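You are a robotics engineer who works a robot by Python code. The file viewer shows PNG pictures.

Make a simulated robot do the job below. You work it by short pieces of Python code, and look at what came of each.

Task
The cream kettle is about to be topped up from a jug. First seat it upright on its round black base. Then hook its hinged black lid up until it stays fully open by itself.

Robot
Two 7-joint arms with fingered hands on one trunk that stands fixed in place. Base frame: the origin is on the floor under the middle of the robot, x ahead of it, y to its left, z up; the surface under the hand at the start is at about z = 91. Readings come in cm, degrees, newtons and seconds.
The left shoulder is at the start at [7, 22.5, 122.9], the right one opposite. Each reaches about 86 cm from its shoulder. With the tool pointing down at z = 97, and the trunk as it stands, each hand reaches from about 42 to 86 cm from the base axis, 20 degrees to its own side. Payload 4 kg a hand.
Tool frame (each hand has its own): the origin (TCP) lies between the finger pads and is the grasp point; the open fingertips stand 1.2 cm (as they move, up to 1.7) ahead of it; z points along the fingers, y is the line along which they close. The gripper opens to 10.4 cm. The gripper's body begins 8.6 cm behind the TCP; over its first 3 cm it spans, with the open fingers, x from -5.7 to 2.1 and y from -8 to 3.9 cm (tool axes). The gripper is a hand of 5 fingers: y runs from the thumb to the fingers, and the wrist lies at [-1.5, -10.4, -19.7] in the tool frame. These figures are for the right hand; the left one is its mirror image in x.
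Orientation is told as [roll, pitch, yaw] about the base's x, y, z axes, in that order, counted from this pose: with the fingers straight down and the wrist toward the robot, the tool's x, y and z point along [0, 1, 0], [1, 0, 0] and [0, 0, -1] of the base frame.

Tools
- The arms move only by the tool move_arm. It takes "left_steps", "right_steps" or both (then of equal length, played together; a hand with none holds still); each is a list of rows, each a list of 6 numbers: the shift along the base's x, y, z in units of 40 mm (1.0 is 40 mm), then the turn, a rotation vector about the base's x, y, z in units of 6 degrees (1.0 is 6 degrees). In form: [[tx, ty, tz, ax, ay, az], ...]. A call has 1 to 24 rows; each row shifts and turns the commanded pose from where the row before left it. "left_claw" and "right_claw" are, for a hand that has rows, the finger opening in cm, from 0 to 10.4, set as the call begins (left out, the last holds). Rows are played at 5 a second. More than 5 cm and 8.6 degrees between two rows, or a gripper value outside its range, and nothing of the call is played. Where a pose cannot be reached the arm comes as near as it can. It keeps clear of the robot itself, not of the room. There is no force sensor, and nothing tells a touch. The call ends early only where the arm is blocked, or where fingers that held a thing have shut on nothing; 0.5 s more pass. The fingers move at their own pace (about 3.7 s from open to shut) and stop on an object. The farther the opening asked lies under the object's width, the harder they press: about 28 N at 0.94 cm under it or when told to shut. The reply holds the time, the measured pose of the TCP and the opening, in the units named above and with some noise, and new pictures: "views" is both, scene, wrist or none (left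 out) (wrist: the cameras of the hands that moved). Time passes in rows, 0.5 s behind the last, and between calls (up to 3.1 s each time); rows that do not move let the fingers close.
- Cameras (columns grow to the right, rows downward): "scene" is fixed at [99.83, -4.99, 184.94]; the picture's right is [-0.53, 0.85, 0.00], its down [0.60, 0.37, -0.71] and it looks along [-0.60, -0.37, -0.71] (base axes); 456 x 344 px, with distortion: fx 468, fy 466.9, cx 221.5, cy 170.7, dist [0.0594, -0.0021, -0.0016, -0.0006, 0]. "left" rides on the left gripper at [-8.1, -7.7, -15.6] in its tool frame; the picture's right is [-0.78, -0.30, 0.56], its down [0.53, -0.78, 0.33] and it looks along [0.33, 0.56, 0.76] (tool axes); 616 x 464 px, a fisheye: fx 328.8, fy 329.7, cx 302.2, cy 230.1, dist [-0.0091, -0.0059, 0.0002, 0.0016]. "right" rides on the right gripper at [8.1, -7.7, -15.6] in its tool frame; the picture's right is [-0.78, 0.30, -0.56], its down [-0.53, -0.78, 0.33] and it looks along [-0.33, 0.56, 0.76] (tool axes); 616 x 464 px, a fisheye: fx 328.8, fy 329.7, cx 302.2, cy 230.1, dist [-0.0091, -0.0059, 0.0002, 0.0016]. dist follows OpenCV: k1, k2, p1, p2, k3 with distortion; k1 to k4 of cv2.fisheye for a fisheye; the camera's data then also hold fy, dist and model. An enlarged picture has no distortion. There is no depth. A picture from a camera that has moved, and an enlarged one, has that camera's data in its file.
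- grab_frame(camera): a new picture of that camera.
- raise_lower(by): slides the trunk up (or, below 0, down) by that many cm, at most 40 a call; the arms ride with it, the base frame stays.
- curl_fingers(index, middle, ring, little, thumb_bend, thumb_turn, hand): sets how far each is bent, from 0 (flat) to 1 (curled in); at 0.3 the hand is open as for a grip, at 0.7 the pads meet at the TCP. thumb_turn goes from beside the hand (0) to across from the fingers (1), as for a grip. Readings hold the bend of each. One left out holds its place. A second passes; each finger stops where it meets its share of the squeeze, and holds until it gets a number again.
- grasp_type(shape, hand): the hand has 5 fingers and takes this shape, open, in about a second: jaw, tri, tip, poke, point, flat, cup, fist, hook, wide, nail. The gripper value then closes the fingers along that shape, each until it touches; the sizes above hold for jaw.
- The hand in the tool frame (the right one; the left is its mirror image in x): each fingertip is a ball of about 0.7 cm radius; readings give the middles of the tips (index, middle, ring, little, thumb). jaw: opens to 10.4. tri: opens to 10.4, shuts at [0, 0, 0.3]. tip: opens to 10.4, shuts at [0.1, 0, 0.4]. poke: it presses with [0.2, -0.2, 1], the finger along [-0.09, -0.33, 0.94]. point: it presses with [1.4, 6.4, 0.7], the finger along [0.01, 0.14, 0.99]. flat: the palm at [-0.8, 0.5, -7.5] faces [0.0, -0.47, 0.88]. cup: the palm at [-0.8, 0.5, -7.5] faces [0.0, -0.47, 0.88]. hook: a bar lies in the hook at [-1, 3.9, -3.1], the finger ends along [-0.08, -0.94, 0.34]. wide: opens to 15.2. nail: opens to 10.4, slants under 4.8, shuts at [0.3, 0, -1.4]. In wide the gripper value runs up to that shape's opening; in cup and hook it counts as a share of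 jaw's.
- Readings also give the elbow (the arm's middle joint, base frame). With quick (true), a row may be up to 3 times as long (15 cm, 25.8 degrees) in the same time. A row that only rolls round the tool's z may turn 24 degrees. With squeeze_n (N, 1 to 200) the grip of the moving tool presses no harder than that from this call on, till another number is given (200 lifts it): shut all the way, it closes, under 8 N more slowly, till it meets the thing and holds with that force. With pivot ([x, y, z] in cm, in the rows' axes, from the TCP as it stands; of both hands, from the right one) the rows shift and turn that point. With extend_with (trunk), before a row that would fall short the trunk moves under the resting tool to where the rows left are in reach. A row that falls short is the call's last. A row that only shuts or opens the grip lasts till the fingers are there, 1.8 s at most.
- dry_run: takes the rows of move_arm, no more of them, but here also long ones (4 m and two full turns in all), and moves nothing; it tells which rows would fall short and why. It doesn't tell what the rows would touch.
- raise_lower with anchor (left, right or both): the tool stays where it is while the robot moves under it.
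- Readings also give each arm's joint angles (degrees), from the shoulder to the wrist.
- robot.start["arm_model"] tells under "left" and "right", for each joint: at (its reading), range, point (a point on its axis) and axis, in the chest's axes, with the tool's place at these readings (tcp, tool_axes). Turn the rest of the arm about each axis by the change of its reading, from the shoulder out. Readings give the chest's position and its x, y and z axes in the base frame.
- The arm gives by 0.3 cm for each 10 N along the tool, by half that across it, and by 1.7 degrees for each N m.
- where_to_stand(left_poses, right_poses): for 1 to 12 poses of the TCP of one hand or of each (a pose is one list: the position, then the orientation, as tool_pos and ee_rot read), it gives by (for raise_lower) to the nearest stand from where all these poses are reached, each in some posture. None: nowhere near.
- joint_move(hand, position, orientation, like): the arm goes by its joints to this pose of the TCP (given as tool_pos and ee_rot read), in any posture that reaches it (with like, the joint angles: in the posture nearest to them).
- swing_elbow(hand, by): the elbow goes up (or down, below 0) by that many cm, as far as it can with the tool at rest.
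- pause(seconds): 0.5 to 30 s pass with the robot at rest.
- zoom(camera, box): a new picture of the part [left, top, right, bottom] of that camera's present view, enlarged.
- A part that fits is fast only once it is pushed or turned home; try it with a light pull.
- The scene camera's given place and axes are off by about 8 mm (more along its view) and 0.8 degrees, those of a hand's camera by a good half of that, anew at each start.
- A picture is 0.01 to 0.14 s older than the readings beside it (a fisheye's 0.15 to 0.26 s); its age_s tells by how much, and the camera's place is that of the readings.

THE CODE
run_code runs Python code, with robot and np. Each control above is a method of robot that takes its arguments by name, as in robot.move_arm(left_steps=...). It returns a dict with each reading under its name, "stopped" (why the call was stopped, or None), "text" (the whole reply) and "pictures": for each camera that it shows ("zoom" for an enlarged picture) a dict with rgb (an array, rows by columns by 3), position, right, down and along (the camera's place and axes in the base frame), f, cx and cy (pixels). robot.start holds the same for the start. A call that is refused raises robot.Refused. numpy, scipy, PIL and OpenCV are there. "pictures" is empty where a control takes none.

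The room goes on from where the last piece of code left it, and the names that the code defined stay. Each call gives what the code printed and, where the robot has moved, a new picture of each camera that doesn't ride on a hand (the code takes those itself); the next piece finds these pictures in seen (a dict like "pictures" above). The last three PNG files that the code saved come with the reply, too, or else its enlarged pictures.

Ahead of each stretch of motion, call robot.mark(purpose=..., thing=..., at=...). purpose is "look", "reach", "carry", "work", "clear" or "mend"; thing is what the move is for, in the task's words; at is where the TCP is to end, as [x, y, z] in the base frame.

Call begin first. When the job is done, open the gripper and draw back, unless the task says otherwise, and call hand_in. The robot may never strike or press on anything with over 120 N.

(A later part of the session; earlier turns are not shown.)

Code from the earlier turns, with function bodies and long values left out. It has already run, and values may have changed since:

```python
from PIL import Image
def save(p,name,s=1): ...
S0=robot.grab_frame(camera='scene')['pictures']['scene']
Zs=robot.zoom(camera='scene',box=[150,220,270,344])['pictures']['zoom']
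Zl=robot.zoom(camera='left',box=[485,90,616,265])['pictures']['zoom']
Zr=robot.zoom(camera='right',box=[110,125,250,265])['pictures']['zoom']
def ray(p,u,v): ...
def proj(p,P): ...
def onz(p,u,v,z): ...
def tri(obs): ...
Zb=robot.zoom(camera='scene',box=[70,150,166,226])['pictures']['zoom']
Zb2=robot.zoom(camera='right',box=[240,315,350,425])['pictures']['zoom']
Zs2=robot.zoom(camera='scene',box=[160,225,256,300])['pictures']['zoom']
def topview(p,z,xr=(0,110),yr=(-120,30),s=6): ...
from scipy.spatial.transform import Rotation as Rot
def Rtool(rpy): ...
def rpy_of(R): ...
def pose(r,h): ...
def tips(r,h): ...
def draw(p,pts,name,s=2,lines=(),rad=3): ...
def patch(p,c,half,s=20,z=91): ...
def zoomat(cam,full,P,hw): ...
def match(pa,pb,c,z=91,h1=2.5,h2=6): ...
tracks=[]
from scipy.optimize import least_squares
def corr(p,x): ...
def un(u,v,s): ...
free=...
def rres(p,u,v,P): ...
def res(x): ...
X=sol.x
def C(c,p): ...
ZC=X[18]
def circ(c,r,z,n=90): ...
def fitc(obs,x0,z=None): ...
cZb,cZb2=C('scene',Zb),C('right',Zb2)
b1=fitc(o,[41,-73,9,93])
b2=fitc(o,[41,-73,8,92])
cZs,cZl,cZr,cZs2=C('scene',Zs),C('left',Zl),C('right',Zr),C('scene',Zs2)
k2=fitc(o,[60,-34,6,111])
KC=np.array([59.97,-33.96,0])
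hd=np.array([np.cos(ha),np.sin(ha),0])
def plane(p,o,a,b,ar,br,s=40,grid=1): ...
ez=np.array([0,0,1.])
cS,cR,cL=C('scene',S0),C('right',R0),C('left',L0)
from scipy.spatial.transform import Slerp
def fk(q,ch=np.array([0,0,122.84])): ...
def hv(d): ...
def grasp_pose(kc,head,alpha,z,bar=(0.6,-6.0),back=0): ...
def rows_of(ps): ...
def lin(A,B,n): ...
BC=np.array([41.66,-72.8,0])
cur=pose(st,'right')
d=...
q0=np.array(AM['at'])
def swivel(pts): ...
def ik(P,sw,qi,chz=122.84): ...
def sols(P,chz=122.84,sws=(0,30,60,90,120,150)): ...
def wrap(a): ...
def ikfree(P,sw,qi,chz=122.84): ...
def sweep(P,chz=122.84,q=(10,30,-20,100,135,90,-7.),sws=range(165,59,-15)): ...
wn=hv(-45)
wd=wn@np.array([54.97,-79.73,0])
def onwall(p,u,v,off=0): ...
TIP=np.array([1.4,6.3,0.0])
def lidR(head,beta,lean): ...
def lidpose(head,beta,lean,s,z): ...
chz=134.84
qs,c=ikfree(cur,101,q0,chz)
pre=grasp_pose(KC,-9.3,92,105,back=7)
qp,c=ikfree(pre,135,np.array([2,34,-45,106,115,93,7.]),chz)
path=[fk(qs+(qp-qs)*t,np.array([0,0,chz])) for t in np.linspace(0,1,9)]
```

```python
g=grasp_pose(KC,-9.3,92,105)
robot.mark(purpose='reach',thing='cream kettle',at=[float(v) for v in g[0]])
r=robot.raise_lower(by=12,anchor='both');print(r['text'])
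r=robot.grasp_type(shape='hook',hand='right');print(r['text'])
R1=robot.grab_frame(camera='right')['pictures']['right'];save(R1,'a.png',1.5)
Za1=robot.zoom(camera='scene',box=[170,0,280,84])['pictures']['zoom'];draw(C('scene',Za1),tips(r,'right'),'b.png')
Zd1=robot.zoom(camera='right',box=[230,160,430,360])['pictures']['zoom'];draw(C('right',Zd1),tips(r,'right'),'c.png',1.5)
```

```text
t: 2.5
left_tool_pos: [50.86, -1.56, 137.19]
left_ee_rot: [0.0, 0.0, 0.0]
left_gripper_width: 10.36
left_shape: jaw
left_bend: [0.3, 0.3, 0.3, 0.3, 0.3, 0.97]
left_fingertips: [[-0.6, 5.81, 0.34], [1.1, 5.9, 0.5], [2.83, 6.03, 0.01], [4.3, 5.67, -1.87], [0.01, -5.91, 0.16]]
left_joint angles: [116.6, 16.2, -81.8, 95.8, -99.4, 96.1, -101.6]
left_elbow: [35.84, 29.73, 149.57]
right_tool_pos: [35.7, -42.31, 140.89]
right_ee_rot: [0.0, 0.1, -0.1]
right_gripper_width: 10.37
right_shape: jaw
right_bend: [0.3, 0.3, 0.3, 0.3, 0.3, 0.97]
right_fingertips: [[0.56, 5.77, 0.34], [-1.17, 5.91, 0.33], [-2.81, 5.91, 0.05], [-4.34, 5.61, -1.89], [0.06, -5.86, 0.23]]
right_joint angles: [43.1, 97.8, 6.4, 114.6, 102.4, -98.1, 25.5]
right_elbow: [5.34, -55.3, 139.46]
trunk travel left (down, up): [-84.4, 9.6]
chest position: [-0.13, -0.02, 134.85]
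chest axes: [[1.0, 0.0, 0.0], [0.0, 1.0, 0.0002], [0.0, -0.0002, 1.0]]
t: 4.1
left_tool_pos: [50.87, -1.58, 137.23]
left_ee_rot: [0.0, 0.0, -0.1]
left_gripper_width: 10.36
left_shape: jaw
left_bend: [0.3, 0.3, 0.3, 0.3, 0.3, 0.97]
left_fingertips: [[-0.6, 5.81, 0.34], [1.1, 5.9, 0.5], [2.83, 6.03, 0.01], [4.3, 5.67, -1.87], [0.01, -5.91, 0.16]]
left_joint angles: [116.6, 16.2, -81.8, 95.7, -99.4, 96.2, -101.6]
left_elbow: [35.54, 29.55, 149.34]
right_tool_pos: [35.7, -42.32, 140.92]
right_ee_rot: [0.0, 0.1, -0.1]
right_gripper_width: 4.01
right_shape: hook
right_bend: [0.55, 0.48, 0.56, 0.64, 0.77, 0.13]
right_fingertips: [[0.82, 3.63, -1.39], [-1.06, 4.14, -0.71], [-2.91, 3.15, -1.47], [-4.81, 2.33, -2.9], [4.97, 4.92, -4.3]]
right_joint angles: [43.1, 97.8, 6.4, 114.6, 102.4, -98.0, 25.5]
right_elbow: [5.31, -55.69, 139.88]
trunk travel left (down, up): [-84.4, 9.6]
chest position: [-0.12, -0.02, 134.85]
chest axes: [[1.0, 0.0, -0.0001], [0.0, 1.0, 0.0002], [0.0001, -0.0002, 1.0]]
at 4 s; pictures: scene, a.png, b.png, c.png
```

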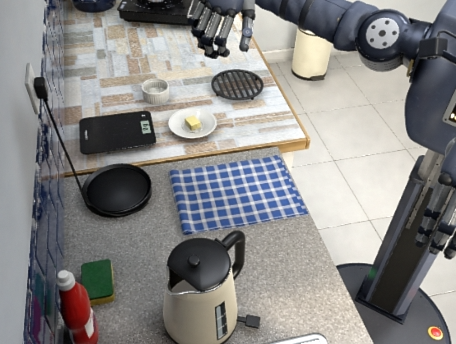

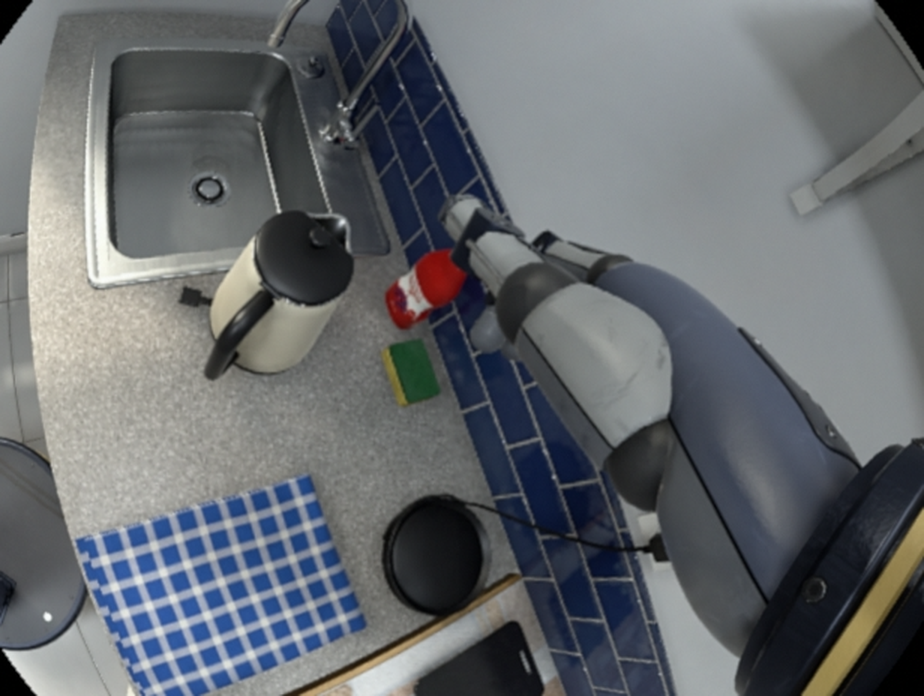

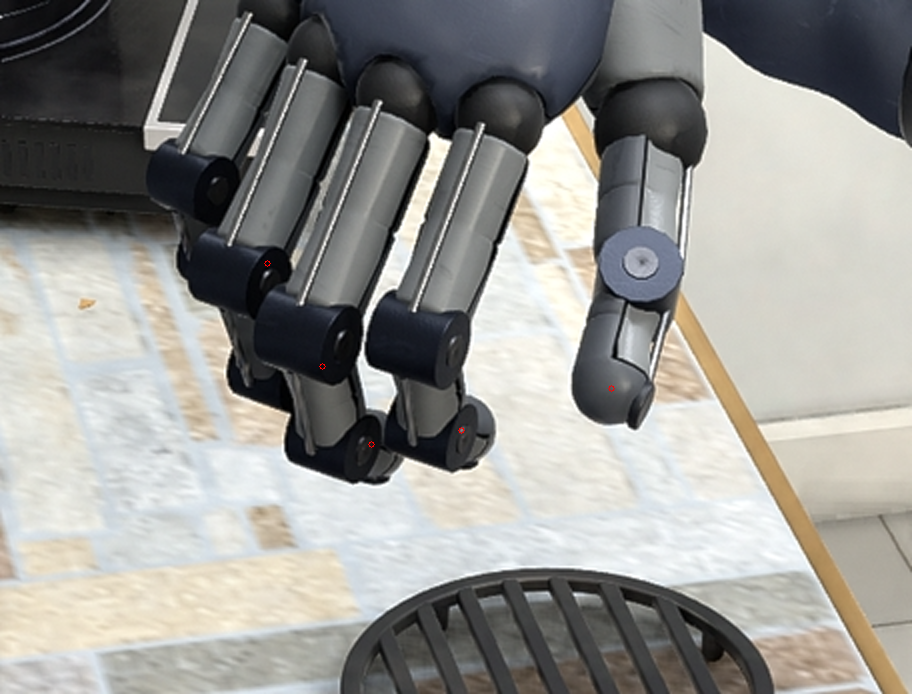

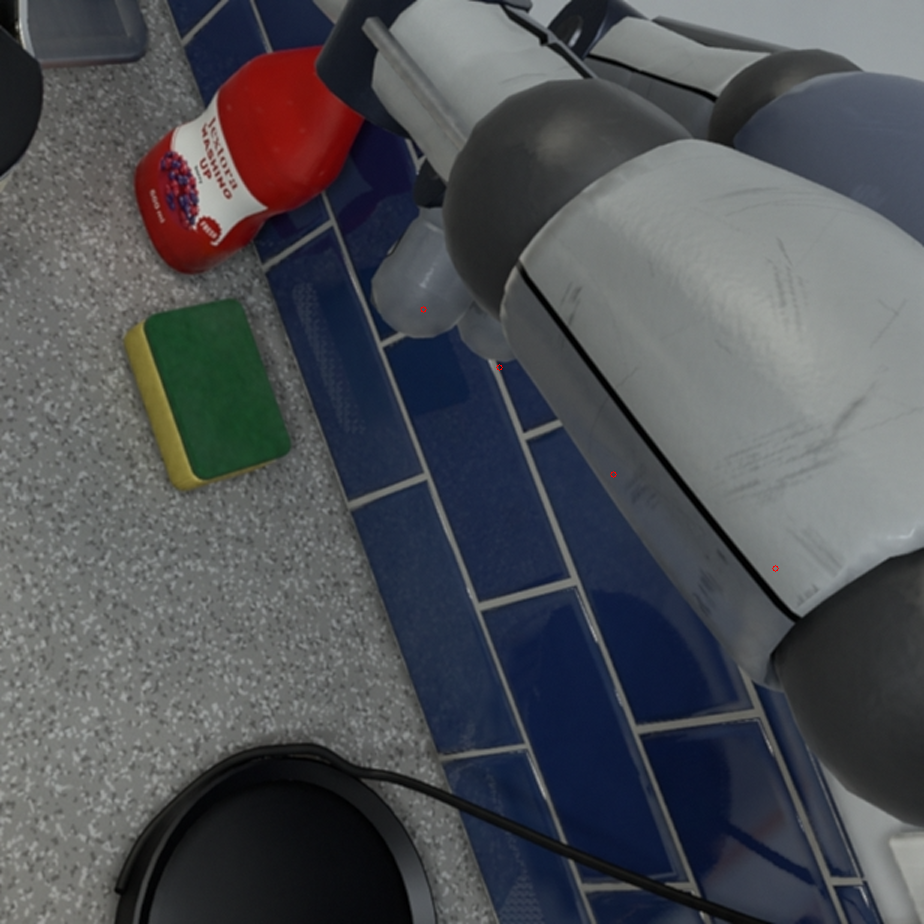

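```python
p1,Rr1=pose(r,'right');cZa1,cZd1,cR1=C('scene',Za1),C('right',Zd1),C('right',R1)
P,e=tri([(cZa1,*un(651,127,2)),(cZd1,*un(575,208,1.5))]);print('thumb MCP',Rr1.T@(P-p1),e)
P,e=tri([(cZa1,*un(639,268,2)),(cR1,*un(487,243,1.5))]);print('thumb IP',Rr1.T@(P-p1),e)
for n,uv in [('iPIP',(455,348)),('iDIP',(464,437))]:
    o,dd=ray(cZa1,*un(*uv,2));o=Rr1.T@(o-p1);dd=Rr1.T@dd;print(n,o+dd*(1.7-o[0])/dd[0])
for n,uv in [('mPIP',(343,343)),('mDIP',(364,449))]:
    o,dd=ray(cZa1,*un(*uv,2));o=Rr1.T@(o-p1);dd=Rr1.T@dd;print(n,o+dd*(-.2-o[0])/dd[0])
o,dd=ray(cR1,*un(645,468,1.5));o=Rr1.T@(o-p1);dd=Rr1.T@dd;print('CMC ray',[o+dd*t for t in (7,8,9,10)])
Zb3=robot.zoom(camera='right',box=[240,318,342,420])['pictures']['zoom'];cZb3=C('right',Zb3)
draw(cZb3,[],'a.png',1.5,[circ(b1[0],*b1[0][2:]),circ(b2[0],*b2[0][2:])])
Image.fromarray((255*(np.asarray(Zb3['rgb'])/255.)**.5).astype(np.uint8)).resize((924,924),Image.LANCZOS).save('b.png')
```

```text
thumb MCP [ 3.12  0.52 -7.42] [0.08 0.08]
thumb IP [ 4.34  2.95 -5.8 ] [0.05 0.05]
iPIP [ 1.7   5.41 -4.38]
iDIP [ 1.7   4.99 -2.19]
mPIP [-0.2   6.53 -4.43]
mDIP [-0.2   5.76 -1.68]
CMC ray [array([  3.09,  -4.34, -10.97]), array([  2.37,  -3.92, -10.42]), array([ 1.65, -3.49, -9.88]), array([ 0.93, -3.06, -9.33])]
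at 4 s; pictures: a.png, b.png
```

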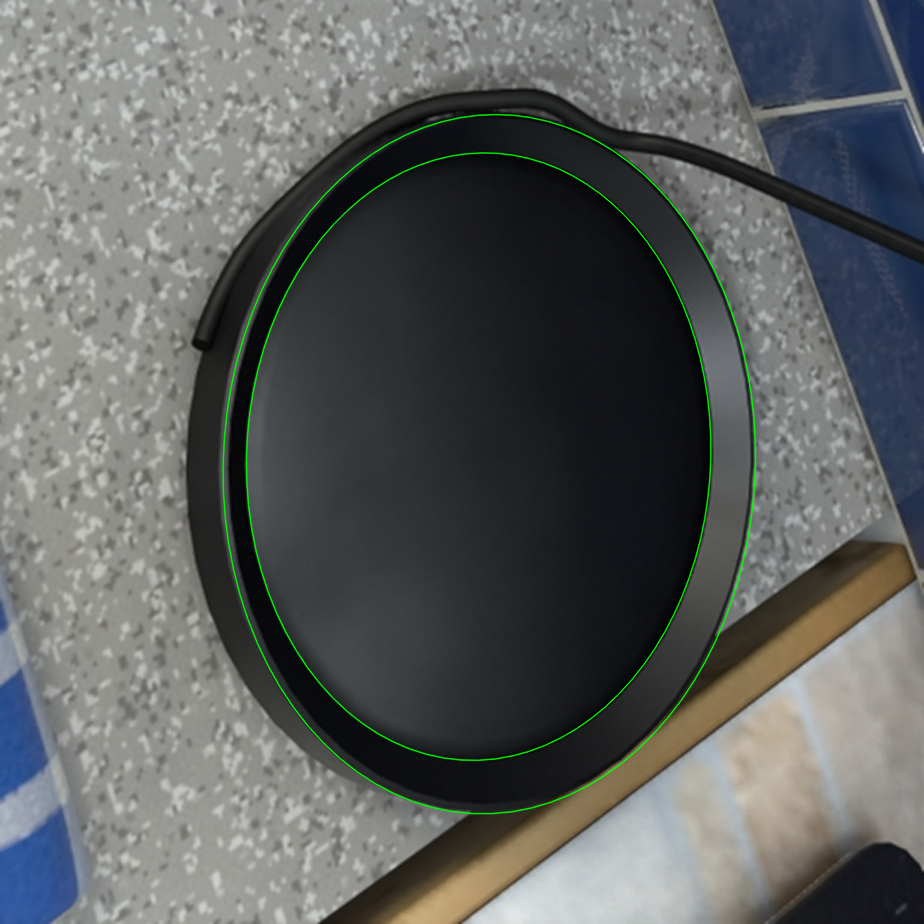

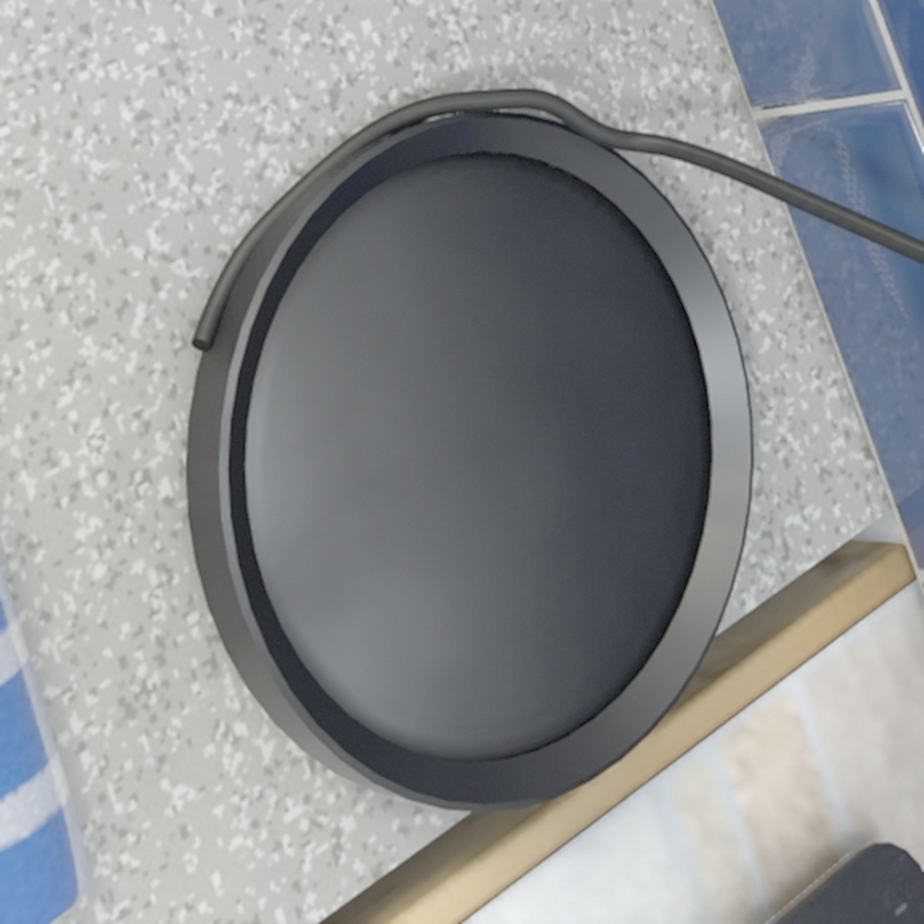

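```python
def hcurve(x,n=12):
    zt,rt,rb,zb,c1,c2=x[:6]
    pts=[(r_,zt) for r_ in np.linspace(5.5,rt-c1,n)]+[(rt-c1+c1*np.sin(a),zt-c1+c1*np.cos(a)) for a in np.linspace(0,np.pi/2,2*n)]
    pts+=[(rt+(rb-rt)*t,zt-c1+(zb+c2-zt+c1)*t) for t in np.linspace(0,1,3*n)]+[(rb-c2+c2*np.cos(a),zb+c2-c2*np.sin(a)) for a in np.linspace(0,np.pi/2,2*n)]+[(r_,zb) for r_ in np.linspace(rb-c2,7,n)]
    return np.array(pts)
rays=[]
for p,lst in [(cZl,[(7,111.3),(9.5,111.55),(11,111.1),(12,110.4),(13,109),(13.35,107),(13.5,103),(13.75,99),(13.4,96),(12.4,93.8),(11,92.6),(6,105.8),(8.5,106),(9.8,105.7),(10.6,105),(11,104),(11.2,100),(9,98)]),(cZs2,[(7,111.6),(8.5,111.6),(10,111),(12,109),(13.5,106.6),(14.2,104),(14.4,99),(14.5,95.5),(13.8,93.3),(9,106),(10.6,103),(10.85,100.3)])]:
    for r_,z_ in lst:
        P=KC+hd*r_+ez*z_;dd=P-p['position'];rays.append((p['position'],dd/np.linalg.norm(dd)))
for u,v in [(483,481),(400,552),(340,615),(290,690),(243,778),(245,808),(278,823),(315,803),(385,700),(450,625),(543,537)]:rays.append(ray(cZr,*un(u,v,1.5)))
def f(x):
    c=hcurve(x);P=KC+c[:,:1]*hv(x[7])+c[:,1:]*ez
    return [np.linalg.norm(np.cross(P-o,dd),axis=1).min()-x[6] for o,dd in rays]
s=least_squares(f,[108.7,12.2,12.5,95.2,3,3,1.1,170.7]);HX=s.x;print(HX,np.std(s.fun))
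cur=pose(r,'right');qs=np.array(r['right_joint angles']);ch=np.array(r['chest position'])
H0=HX[7]-180
g=grasp_pose(KC,H0,92,105.4,bar=(0.6,-5.95))
adir=g[1]@np.array([0,np.cos(np.radians(108)),np.sin(np.radians(108))])
pre=(g[0]-adir*7.5,g[1])
qp,c=ikfree(pre,135,np.array([2,34,-45,106,115,93,7.]),chz);print(qp,c,pre[0],g[0])
ts=np.linspace(0,1,201);Rs=Rot.from_matrix([fk(qs+(qp-qs)*t,ch)[1] for t in ts])
arc=np.r_[0,np.cumsum(np.degrees((Rs[1:]*Rs[:-1].inv()).magnitude()))];print(arc[-1])
def bez(cp,t):
    cp=[np.array(c,float) for c in cp]
    while len(cp)>1:cp=[a+(b-a)*t for a,b in zip(cp[:-1],cp[1:])]
    return cp[0]
def ease(n,a=2,b=3):
    w=np.ones(n);w[:a]=np.arange(1,a+1)/(a+1)
    if b:w[-b:]=np.arange(b,0,-1)/(b+1)
    return np.cumsum(w)/w.sum()
sl=Slerp(ts,Rs);ps=[cur]
for e in ease(24,1,2):
    t=np.interp(e*arc[-1],arc,ts)
    ps.append((bez([cur[0],[57,-36,134],[52,-33,134],[43,-33,119],pre[0]],t),sl(min(t,1)).as_matrix()))
ps[-1]=pre
for p in ps[::2]:
    W=p[0]+p[1]@np.array([-1.5,-10.4,-19.7]);print(p[0],W,round(np.linalg.norm(W-[7,-22.5,chz]),1))
rw=np.array(rows_of(ps));print(np.linalg.norm(rw[:,:3],axis=1).max()*4,np.linalg.norm(rw[:,3:],axis=1).max()*6)
print(robot.dry_run(right_steps=rows_of(ps))['text'])
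up=(g[0]+ez*5,g[1]);pl=grasp_pose(BC,20,92,110.4);pl2=grasp_pose(BC,20,92,106.8);bk=grasp_pose(BC,20,92,106.8,back=7)
print(robot.dry_run(right_steps=rows_of(ps[::2]+[g,up]+lin(up,pl,4)+[pl2,bk]+lin(bk,lidpose(20,48,20,6,118),3)))['text'])
```

```text
[109.    12.21  12.56  95.61   3.01   2.24   1.08 170.38] 0.14678329328281658
[ -2.79  36.01 -40.62 114.08 114.76  94.82   3.05] 4.188486514963079e-28 [ 46.34 -33.35 105.4 ] [ 53.79 -32.52 105.4 ]
171.9025955239235
[ 35.7  -42.32 140.92] [ 25.33 -43.8  160.64] 38.1
[ 40.66 -40.74 139.25] [ 28.94 -46.11 157.49] 39.4
[ 45.48 -38.86 137.31] [ 32.58 -49.09 152.39] 40.9
[ 48.45 -37.26 135.43] [ 34.71 -51.26 146.08] 41.5
[ 49.86 -35.94 133.36] [ 35.25 -51.94 138.75] 41.0
[ 50.04 -34.92 130.93] [ 34.26 -50.72 130.99] 39.4
[ 49.38 -34.17 128.01] [ 32.11 -47.59 123.53] 37.3
[ 48.28 -33.67 124.59] [ 29.41 -42.94 117.08] 35.1
[ 47.1  -33.37 120.72] [ 26.93 -37.37 112.03] 33.7
[ 46.16 -33.24 116.51] [ 25.41 -31.54 108.43] 33.4
[ 45.69 -33.23 112.08] [ 25.44 -26.02 106.06] 34.4
[ 45.92 -33.3  107.61] [ 27.39 -21.23 104.51] 36.6
[ 46.34 -33.35 105.4 ] [ 29.14 -19.19 103.9 ] 38.2
3.5074938373943834 7.638436604584506
right hand would fall short: row 19, 20, 21, 22, 23, 24 (row 19: the arm would meet the robot's body; short by 1.1 cm and 4.0 degrees; another posture of the arm reaches the last pose; with extend_with the robot looks for a place from which the rows are in reach)
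right fingertips at the last pose, as now bent (base frame): [[44.1, -36.5, 106.2], [44.7, -37.2, 104.4], [44.1, -36.1, 102.5], [42.9, -34.9, 100.5], [41.0, -37.2, 110.4]]
right hand would fall short: row 10, 11, 12, 13, 14, 15 (row 10: the arm would meet the robot's body; short by 3.2 cm and 11.0 degrees; another posture of the arm reaches the last pose; with extend_with the robot looks for a place from which the rows are in reach)
right fingertips at the last pose, as now bent (base frame): [[46.3, -70.5, 120.9], [46.8, -72.4, 120.8], [47.2, -73.7, 122.5], [48.1, -74.8, 124.7], [47.6, -65.5, 120.4]]
at 4 s; pictures: scene
```

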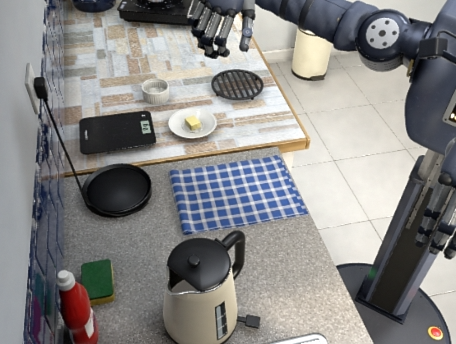

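```python
def short(ps):
    d=robot.dry_run(right_steps=rows_of(ps));return d['text'].split('\n')[0][:190]
def mkpath(al,swe,back=7.5,n=24,cps=([57,-36,134],[52,-33,134],[43,-33,119]),ad=108):
    g=grasp_pose(KC,H0,al,105.5,bar=(0.6,-5.95))
    adir=g[1]@np.array([0,np.cos(np.radians(ad)),np.sin(np.radians(ad))])
    pre=(g[0]-adir*back,g[1])
    qp,c=ikfree(pre,swe,np.array([2,34,-45,106,115,93,7.]),chz)
    ts=np.linspace(0,1,61);F=[fk(qs+(qp-qs)*t,ch) for t in ts];Rs=Rot.from_matrix([f_[1] for f_ in F])
    arc=np.r_[0,np.cumsum(np.degrees((Rs[1:]*Rs[:-1].inv()).magnitude()))];sl=Slerp(ts,Rs);ps=[cur]
    for e in ease(n,1,2):
        t=min(1,np.interp(e*arc[-1],arc,ts))
        ps.append((bez([cur[0],*cps,pre[0]],t) if cps else fk(qs+(qp-qs)*t,ch)[0],sl(t).as_matrix()))
    ps[-1]=pre;return ps,g
for al in (92,80):
  for swe in (105,120,135,155):
    for cps in (None,([57,-36,134],[52,-33,134],[43,-33,119])):
        ps,g=mkpath(al,swe,cps=cps);print(al,swe,bool(cps),short(ps))
```

```text
92 105 False every row is in reach
92 105 True every row is in reach
92 120 False every row is in reach
92 120 True right hand would fall short: row 19, 20, 21, 22, 23, 24 (row 19: the arm would meet the robot's body; short by 0.6 cm and 2.0 degrees; another posture of the arm reaches the last pose; with 
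92 135 False every row is in reach
92 135 True right hand would fall short: row 19, 20, 21, 22, 23, 24 (row 19: the arm would meet the robot's body; short by 1.1 cm and 4.0 degrees; another posture of the arm reaches the last pose; with 
92 155 False every row is in reach
92 155 True right hand would fall short: row 19, 20, 21, 22, 23, 24 (row 19: the arm would meet the robot's body; short by 1.3 cm and 5.0 degrees; another posture of the arm reaches the last pose; with 
80 105 False every row is in reach
80 105 True every row is in reach
80 120 False every row is in reach
80 120 True right hand would fall short: row 21, 22, 23 (row 21: the arm would meet the robot's body; short by 1.9 cm and 6.0 degrees; another posture of the arm reaches the last pose; with extend_with 
80 135 False every row is in reach
80 135 True right hand would fall short: row 20, 21, 22, 23, 24 (row 20: the arm would meet the robot's body; short by 0.6 cm and 2.0 degrees; another posture of the arm reaches the last pose; with exte
80 155 False every row is in reach
80 155 True right hand would fall short: row 20, 21, 22, 23, 24 (row 20: the arm would meet the robot's body; short by 0.7 cm and 2.0 degrees; another posture of the arm reaches the last pose; with exte
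at 4 s; pictures: scene
```

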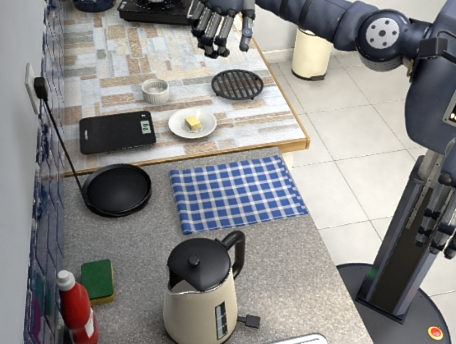

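```python
for al,swe,cps in [(92,105,([57,-36,134],[52,-33,134],[43,-33,119])),(92,100,([57,-36,134],[54,-33,132],[45,-33,119])),(92,115,([57,-33,134],[56,-29,132],[45,-32,119])),(88,105,([57,-36,134],[52,-33,134],[43,-33,119]))]:
    ps,g=mkpath(al,swe,cps=cps);print(al,swe,short(ps))
    for hdg in (5,20):
        up=(g[0]+ez*5,g[1]);pl=grasp_pose(BC,hdg,al,110.5);pl2=grasp_pose(BC,hdg,al,107);bk=grasp_pose(BC,hdg,al,107,back=7)
        print('   ',hdg,short(ps[::2]+[g,up]+lin(up,pl,4)+[pl2,bk]+lin(bk,lidpose(hdg,48,20,6,118),2)+[lidpose(hdg,48,20,4,110),lidpose(hdg,48,20,-8,122)]))
```

```text
92 105 every row is in reach
    5 every row is in reach
    20 every row is in reach
92 100 every row is in reach
    5 every row is in reach
    20 every row is in reach
92 115 every row is in reach
    5 every row is in reach
    20 every row is in reach
88 105 every row is in reach
    5 every row is in reach
    20 every row is in reach
at 4 s; pictures: scene
```

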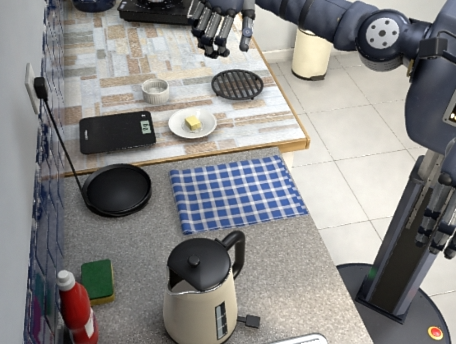

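```python
AL=92
ps,g=mkpath(AL,105)
HS=np.array(list(r['right_fingertips'])+[[.8,5.4,-4.4],[.8,5,-2.2],[-1.1,6.5,-4.4],[-1.1,5.8,-1.7],[3.1,.5,-7.4],[4.3,3,-5.8],[1.2,-3.2,-9.5],[-.8,1,-8.4],[-4.5,1,-8.4],[8.1,-7.7,-15.6]])
def clear(P,kc=KC,head=None,dz=0,S=None):
    head=H0 if head is None else head;S=HS if S is None else S
    Q=P[0]+S@P[1].T;c=hcurve(HX);Hh=kc+c[:,:1]*hv(head+180)+(c[:,1:]+dz)*ez
    dh=np.linalg.norm(Q[:,None]-Hh[None],axis=2).min()-1.1
    rr=np.linalg.norm((Q-kc)[:,:2],axis=1)-np.interp(Q[:,2]-dz,[91,97,111],[7.7,7.6,6]);db=np.hypot(np.maximum(rr,0),np.maximum(Q[:,2]-dz-113.5,0)).min()
    return round(dh-.9,1),round(db-.9,1)
cl=[clear(p) for p in ps];print(np.array(cl).T,clear(g))
rw=np.array(rows_of(ps));print(np.linalg.norm(rw[:,:3],axis=1).max()*4,np.linalg.norm(rw[:,3:],axis=1).max()*6)
def show(r):
    print({k:r.get(k) for k in('stopped','t','right_tool_pos','right_ee_rot','right_gripper_width','right_bend','right_fingertips','right_joint angles','right_elbow','chest position')})
if np.min(cl)>2.5:
    robot.mark(purpose='reach',thing='cream kettle',at=[float(v) for v in g[0]])
    r=robot.move_arm(right_steps=rows_of(ps),views='wrist');show(r);CMD=ps[-1];print(CMD[0],rpy_of(CMD[1]))
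    R2=robot.grab_frame(camera='right')['pictures']['right']
    c=hcurve(HX);Hh=KC+c[:,:1]*hv(H0+180)+c[:,1:]*ez
    draw(C('right',R2),[],'a.png',2,[Hh,circ(KC,5.94,110.84),circ(KC,7.7,ZC)])
```

```text
[[34.1 33.  31.2 29.8 28.7 27.8 26.6 25.4 24.  22.3 20.5 18.7 16.7 14.7
  12.6 10.5  8.5  6.6  5.2  4.2  3.7  3.6  3.6  3.6  3.5]
 [31.6 30.3 28.1 26.5 25.1 24.  22.6 21.3 19.6 17.9 16.2 14.4 12.6 10.8
   9.1  7.7  6.8  6.6  6.5  6.9  7.6  8.   8.1  8.   7.9]] (np.float64(0.2), np.float64(0.4))
3.3189400238088185 7.736903110206374
{'stopped': None, 't': 10.6, 'right_tool_pos': [46.06, -33.25, 105.29], 'right_ee_rot': [90.1, 0.0, -101.6], 'right_gripper_width': 4.01, 'right_bend': [0.59, 0.53, 0.57, 0.67, 0.75, 0.14], 'right_fingertips': [[0.8, 3.26, -1.56], [-1.02, 3.7, -1.01], [-2.89, 3.08, -1.47], [-4.68, 2.1, -3.09], [4.93, 4.78, -4.13]], 'right_joint angles': [-17.5, 10.1, -13.7, 114.2, 97.4, 65.4, -5.2], 'right_elbow': [-0.89, -27.8, 103.11], 'chest position': [-0.12, 0.01, 134.89]}
[ 46.34 -33.35 105.5 ] [  90.      0.   -101.62]
at 11 s; pictures: scene, a.png
```

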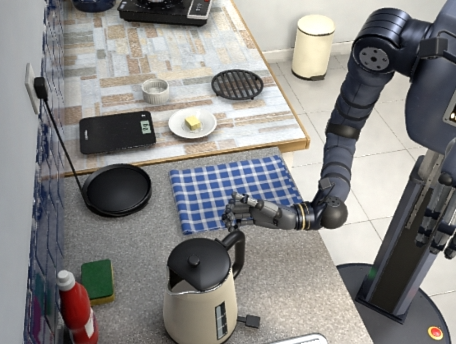

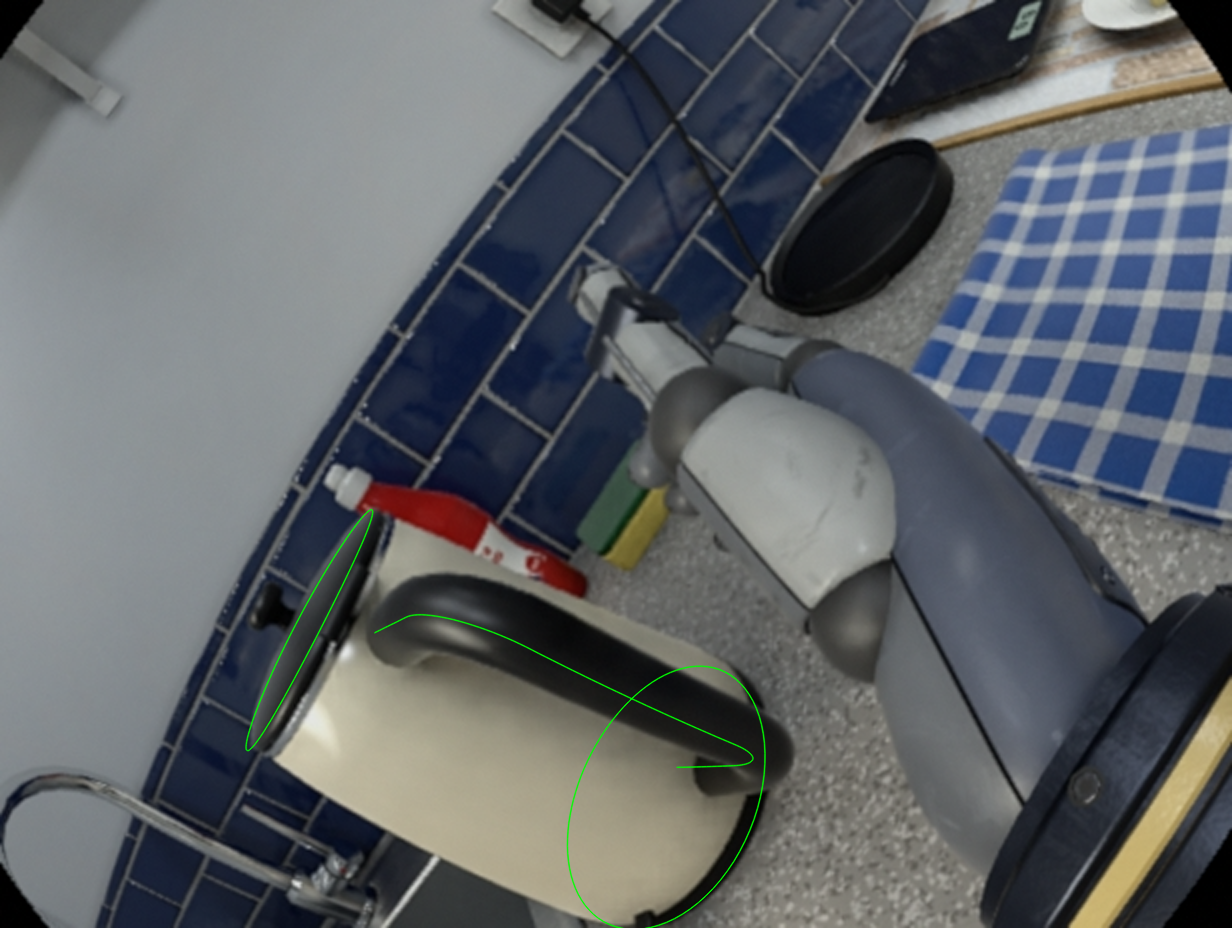

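```python
Zg=robot.zoom(camera='right',box=[110,235,270,395])['pictures']['zoom']
Zg2=robot.zoom(camera='right',box=[180,244,420,464])['pictures']['zoom']
Zg3=robot.zoom(camera='right',box=[370,55,490,175])['pictures']['zoom']
print(R2['position'],Zg['position'],Zg2['position'],Zg3['position'])
draw(C('right',Zg),[[61.25,-34.16,113.42],[54.15,-31.63,110.89],[53.64,-34.29,111.04]],'a.png',1.5,[Hh,circ(KC,5.94,110.84)])
draw(C('right',Zg2),[],'b.png',1.5,[Hh,circ(KC,7.7,ZC)])
draw(C('right',Zg3),[],'c.png',1.5,[circ(b1[0],*b1[0][2:]),circ(b2[0],*b2[0][2:]),circ(b1[0],b1[0][2],ZC)])
```

```text
[ 32.36 -22.62 113.42] [ 32.36 -22.62 113.42] [ 32.36 -22.62 113.42] [ 32.36 -22.62 113.42]
at 11 s; pictures: a.png, b.png, c.png
```

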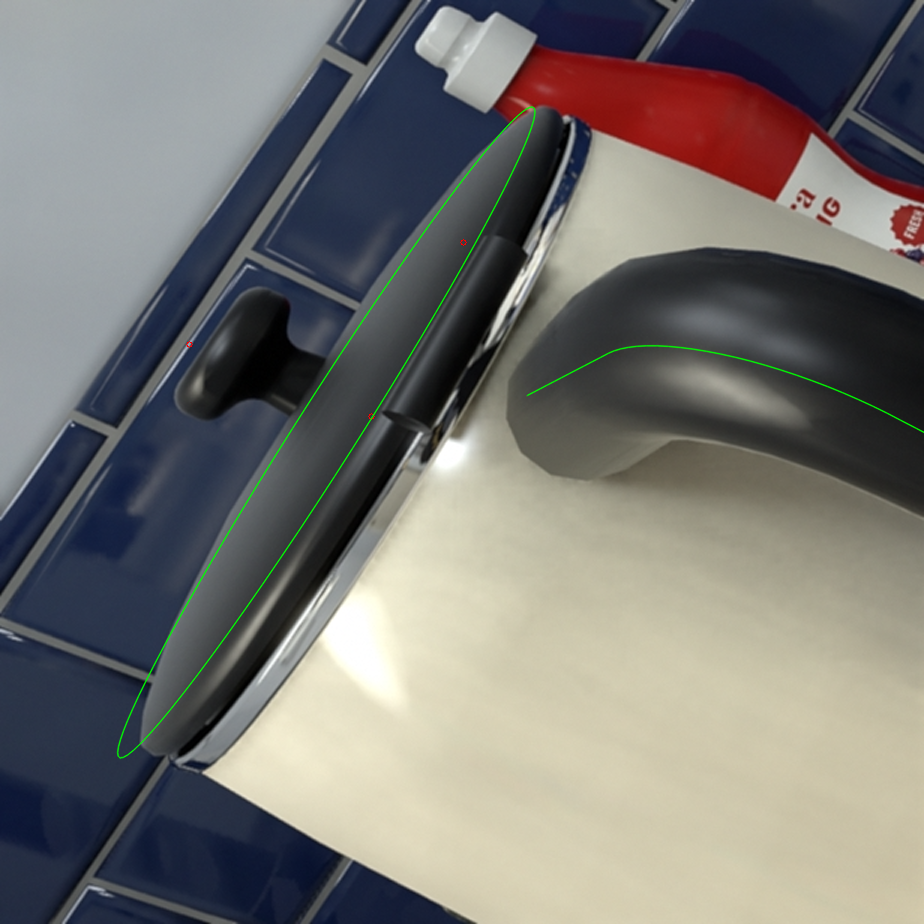

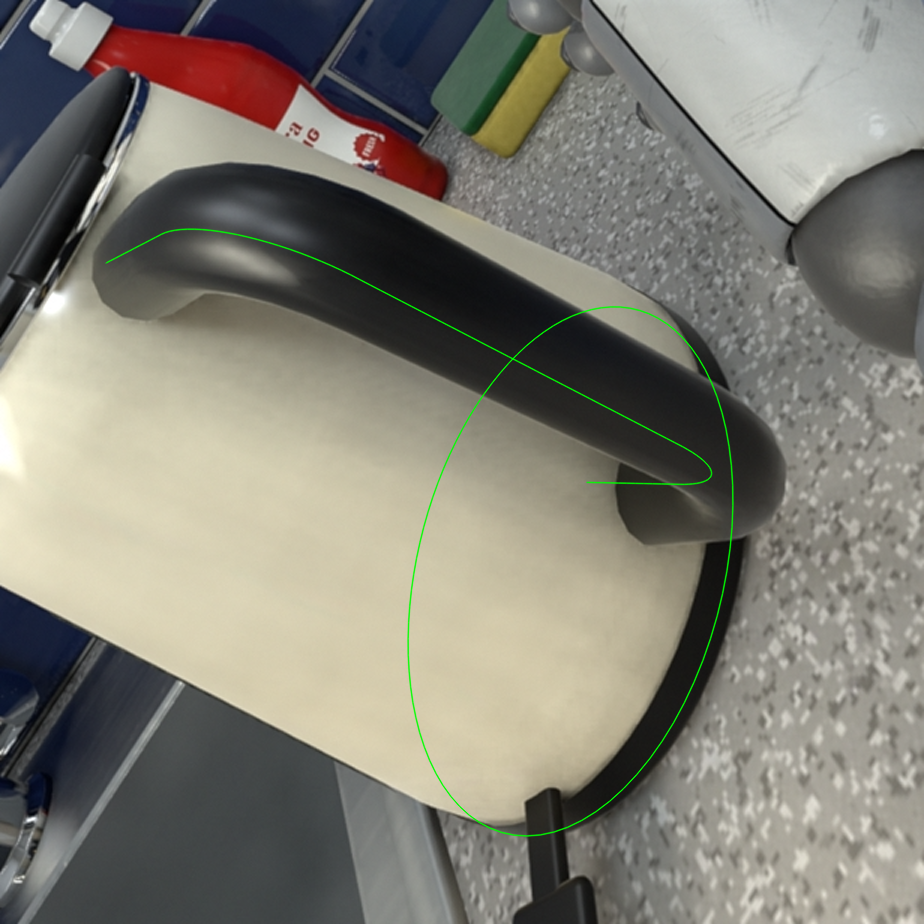

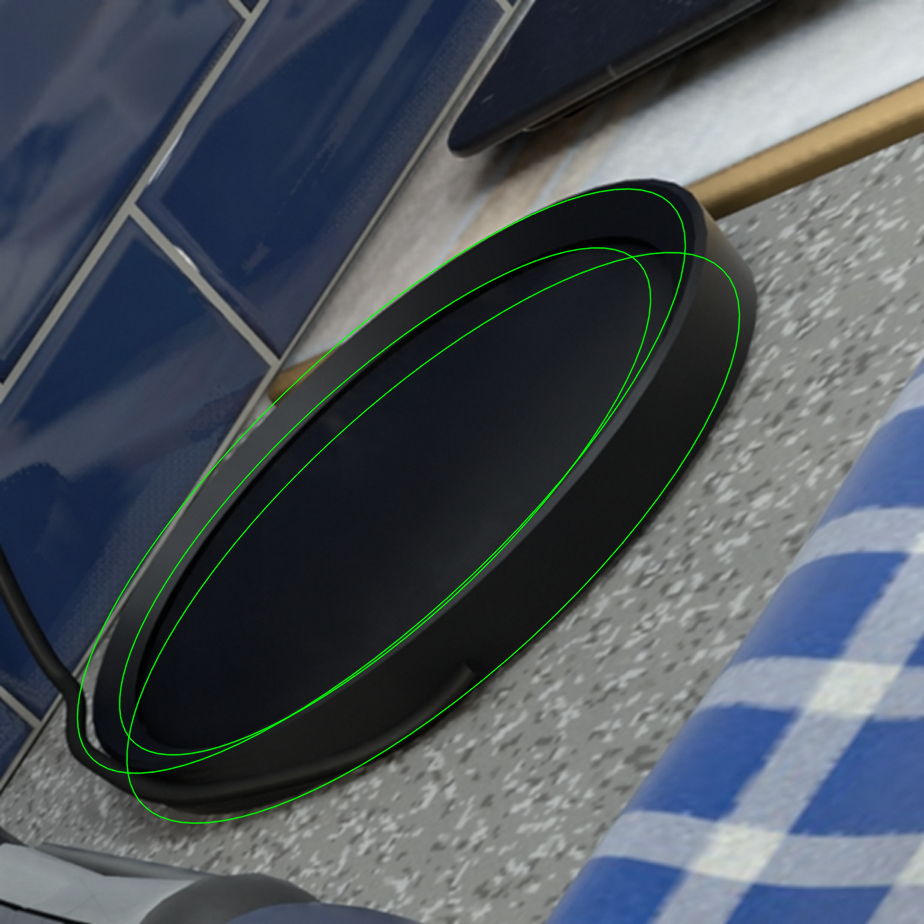

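```python
r=robot.pause(seconds=0.5);show(r)
R2=robot.grab_frame(camera='right')['pictures']['right']
Zg=robot.zoom(camera='right',box=[110,235,270,395])['pictures']['zoom']
Zg3=robot.zoom(camera='right',box=[370,55,490,175])['pictures']['zoom']
print(R2['position'],Zg['age_s'])
draw(C('right',Zg),[[61.25,-34.16,113.42],[54.15,-31.63,110.89],[53.64,-34.29,111.04]],'a.png',1.5,[Hh,circ(KC,5.94,110.84)])
draw(C('right',Zg3),[],'c.png',1.5,[circ(b1[0],*b1[0][2:]),circ(b2[0],*b2[0][2:]),circ(b1[0],b1[0][2],ZC)])
```

```text
{'stopped': None, 't': 11.1, 'right_tool_pos': [46.06, -33.27, 105.29], 'right_ee_rot': [90.0, 0.0, -101.6], 'right_gripper_width': 4.01, 'right_bend': [0.59, 0.53, 0.57, 0.67, 0.75, 0.14], 'right_fingertips': [[0.8, 3.26, -1.56], [-1.02, 3.7, -1.01], [-2.89, 3.08, -1.47], [-4.68, 2.1, -3.09], [4.93, 4.78, -4.13]], 'right_joint angles': [-17.5, 10.2, -13.7, 114.3, 97.5, 65.3, -5.2], 'right_elbow': [-0.9, -27.8, 103.53], 'chest position': [-0.12, -0.01, 134.89]}
[ 32.35 -22.66 113.44] 0.23
at 11 s; pictures: scene, a.png, c.png
```

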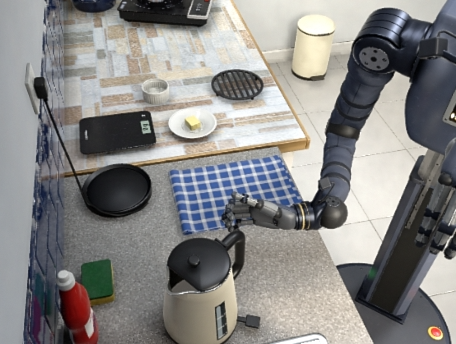

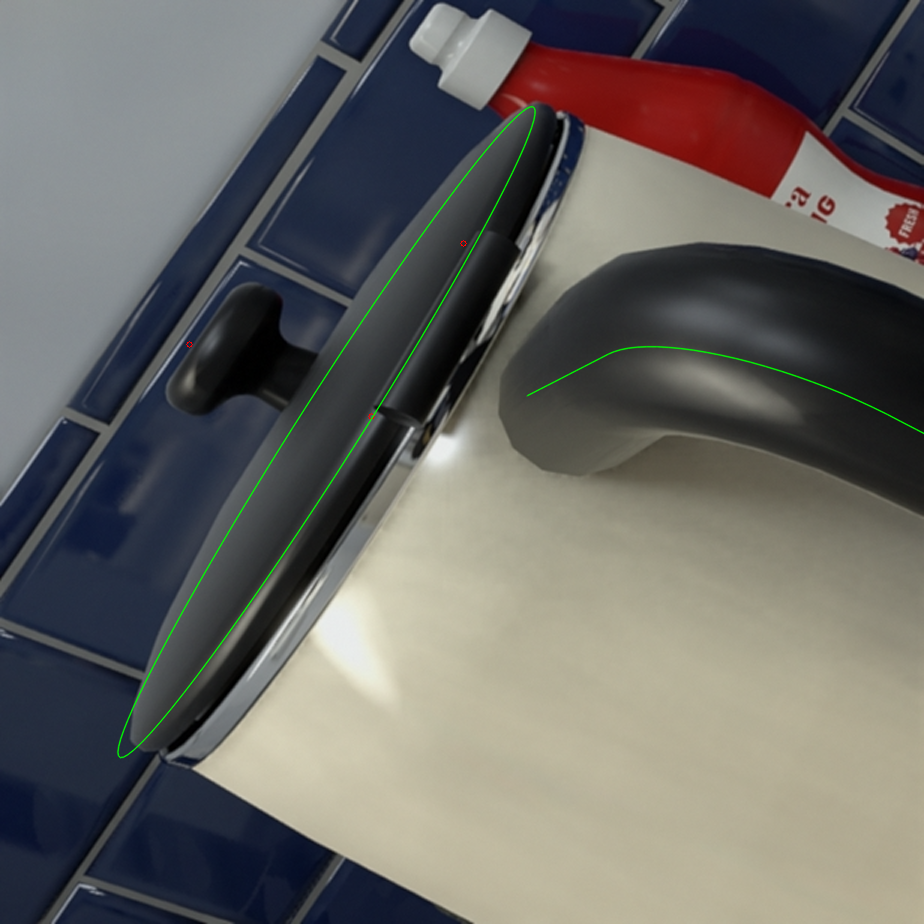

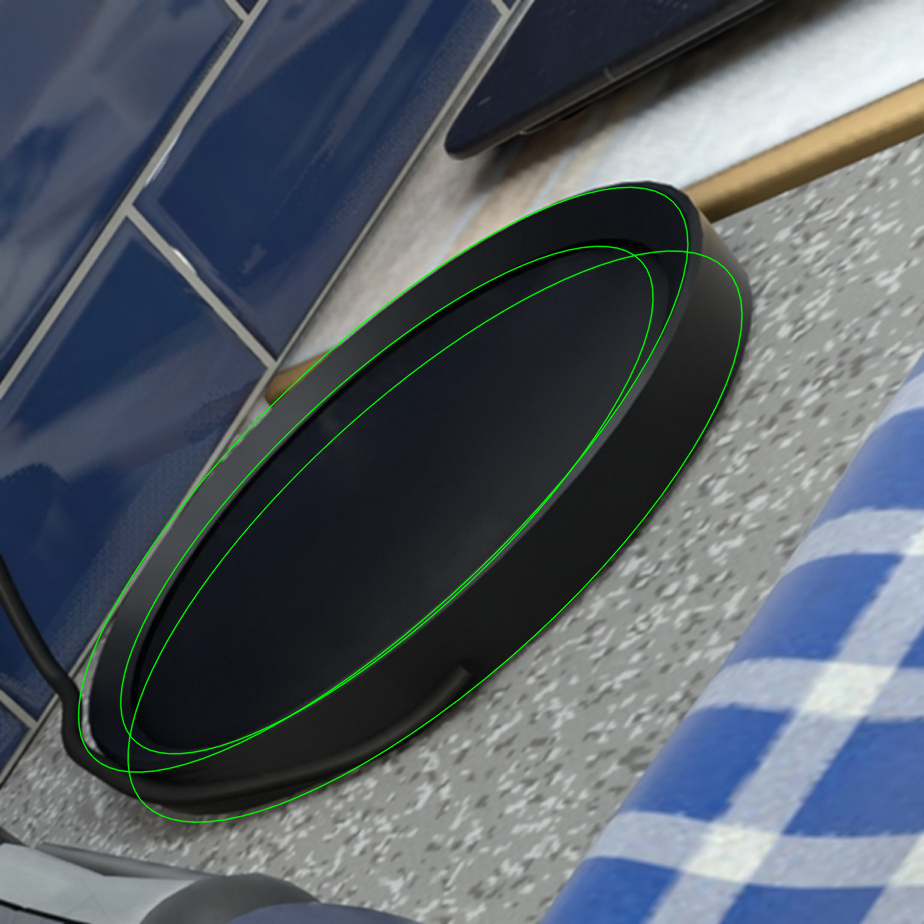

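```python
S2=robot.grab_frame(camera='scene')['pictures']['scene']
def addtracks(Rfull,cs):
    for c in cs:
        P=[c[0],c[1],ZC];zr=zoomat('right',Rfull,P,50);zs=zoomat('scene',S0,P,38)
        if zr is None or zs is None: continue
        a,b=C('right',zr),C('scene',zs)
        mx,d=match(a,b,c,z=ZC,h1=2,h2=3.5);print(c,round(mx,2),d)
        if mx>.6:tracks.append([('right',zr,*proj(a,P)[0]),('scene',zs,*proj(b,[c[0]+d[0],c[1]+d[1],ZC])[0])])
addtracks(R2,[(44,-24),(42,-30),(47,-21),(41,-59),(49,-58),(30,-68),(28,-30),(56,-66),(22,-64),(24,-27)])
free.append([('scene',Zs2,*un(627,205,2)),('right',Zg,*un(398,414,1.5)),('left',Zl,333,357)])
free.append([('scene',Zs2,*un(325,316,2)),('right',Zg,*un(205,342,1.5)),('left',Zl,280,214),('right',Zr,479,193)])
def solve():
    global X,ZC
    sol=least_squares(res,X,loss='soft_l1');X=sol.x;ZC=X[18]
    print(X[:18].reshape(3,6),X[18],sol.cost,len(sol.fun));print(np.sqrt(np.diag(np.linalg.inv(sol.jac.T@sol.jac))))
solve()
for t in free:print(tri([(C(c,p),u,v) for c,p,u,v in t]))
def refit():
    global cZb,cZb2,cZs,cZl,cZr,cZs2,b1,b2,k2
    cZb,cZb2=C('scene',Zb),C('right',Zb2);cZs,cZl,cZr,cZs2=C('scene',Zs),C('left',Zl),C('right',Zr),C('scene',Zs2)
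    o=[(cZb,*un(u,v,2)) for u,v in [(133,355),(160,280),(215,212),(300,160),(400,130),(480,123),(560,128),(650,160),(720,225),(752,300),(747,370),(702,447),(620,512),(520,557),(400,574)]]
    o+=[(C('right',Zb3),*un(u,v,1.5)) for u,v in [(220,470),(753,450),(490,810),(600,778),(700,670),(690,240),(500,113),(300,222),(265,650),(380,783)]]
    o+=[(C('right',Zg3),*un(u,v,1.5)) for u,v in [(640,181),(702,240),(88,712),(500,228),(200,490),(590,466)]]
    b1=fitc(o,[41,-73,9,93]);print('rim',b1)
    o=[(cZb,*un(u,v,2)) for u,v in [(175,380),(200,305),(270,230),(370,180),(480,163),(580,175),(670,225),(718,300)]]
    o+=[(C('right',Zb3),*un(u,v,1.5)) for u,v in [(485,152),(711,450),(470,760),(640,240),(650,650),(340,695)]]
    o+=[(C('right',Zg3),*un(u,v,1.5)) for u,v in [(605,239),(130,700),(400,340),(250,485)]]
    b2=fitc(o,[41,-73,8,92]);print('inner',b2)
    o=[(cZr,u,v) for u,v in [(301,220),(312,165),(360,128),(400,121),(565,275),(548,328),(500,357),(450,362),(400,349),(315,272)]]+[(cZl,u,v) for u,v in [(143,280),(160,322),(210,352),(270,359),(440,290),(458,245),(440,203),(390,175)]]+[(cZs2,*un(u,v,2)) for u,v in [(80,340),(120,240),(220,155),(330,118),(430,115),(650,280),(665,380),(620,490),(530,570),(440,607)]]
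    k2=fitc(o,[60,-34,6,111]);print('lid',k2)
refit()
```

```text
(42, -30) 0.17 [-1.5   0.85]
(41, -59) 0.97 [ 0.35 -0.2 ]
(49, -58) 0.19 [1.15 1.1 ]
(30, -68) 0.77 [ 0.25 -0.2 ]
(56, -66) 0.14 [-0.75  1.35]
(22, -64) 0.92 [ 0.2 -0.1]
[[-0.48  1.09 -0.02  0.47  0.62 -0.58]
 [ 0.29 -0.15 -0.72  0.14 -0.02  0.18]
 [-0.08 -0.19  0.89 -0.03  0.33 -0.2 ]] 90.76399635186257 13.994968465280957 205
[0.19 0.14 0.17 0.09 0.11 0.08 0.11 0.11 0.12 0.15 0.15 0.09 0.09 0.09
 0.1  0.09 0.08 0.09 0.12]
(array([ 61.19, -34.17, 113.28]), array([0.03, 0.04, 0.02]))
(array([ 55.95, -23.5 ,  93.27]), array([0.04, 0.07, 0.04]))
(array([ 54.08, -31.62, 110.75]), array([0.06, 0.1 , 0.07]))
(array([ 53.57, -34.29, 110.9 ]), array([0.04, 0.07, 0.07]))
(array([ 63.48, -38.64, 110.75]), array([0.05, 0.01, 0.05]))
(array([ 54.07, -31.6 , 110.65]), array([0.08, 0.08, 0.09]))
(array([ 61.2 , -34.19, 113.31]), array([0.09, 0.09, 0.06, 0.03]))
rim (array([ 41.51, -72.92,   9.06,  92.93]), np.float64(0.08985670367687533))
inner (array([ 41.5 , -72.81,   7.9 ,  92.34]), np.float64(0.08738521146947718))
lid (array([ 59.88, -33.98,   5.95, 110.7 ]), np.float64(0.06598726642866626))
at 11 s; pictures: 121_zoom.png, 122_zoom.png, 123_zoom.png
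```

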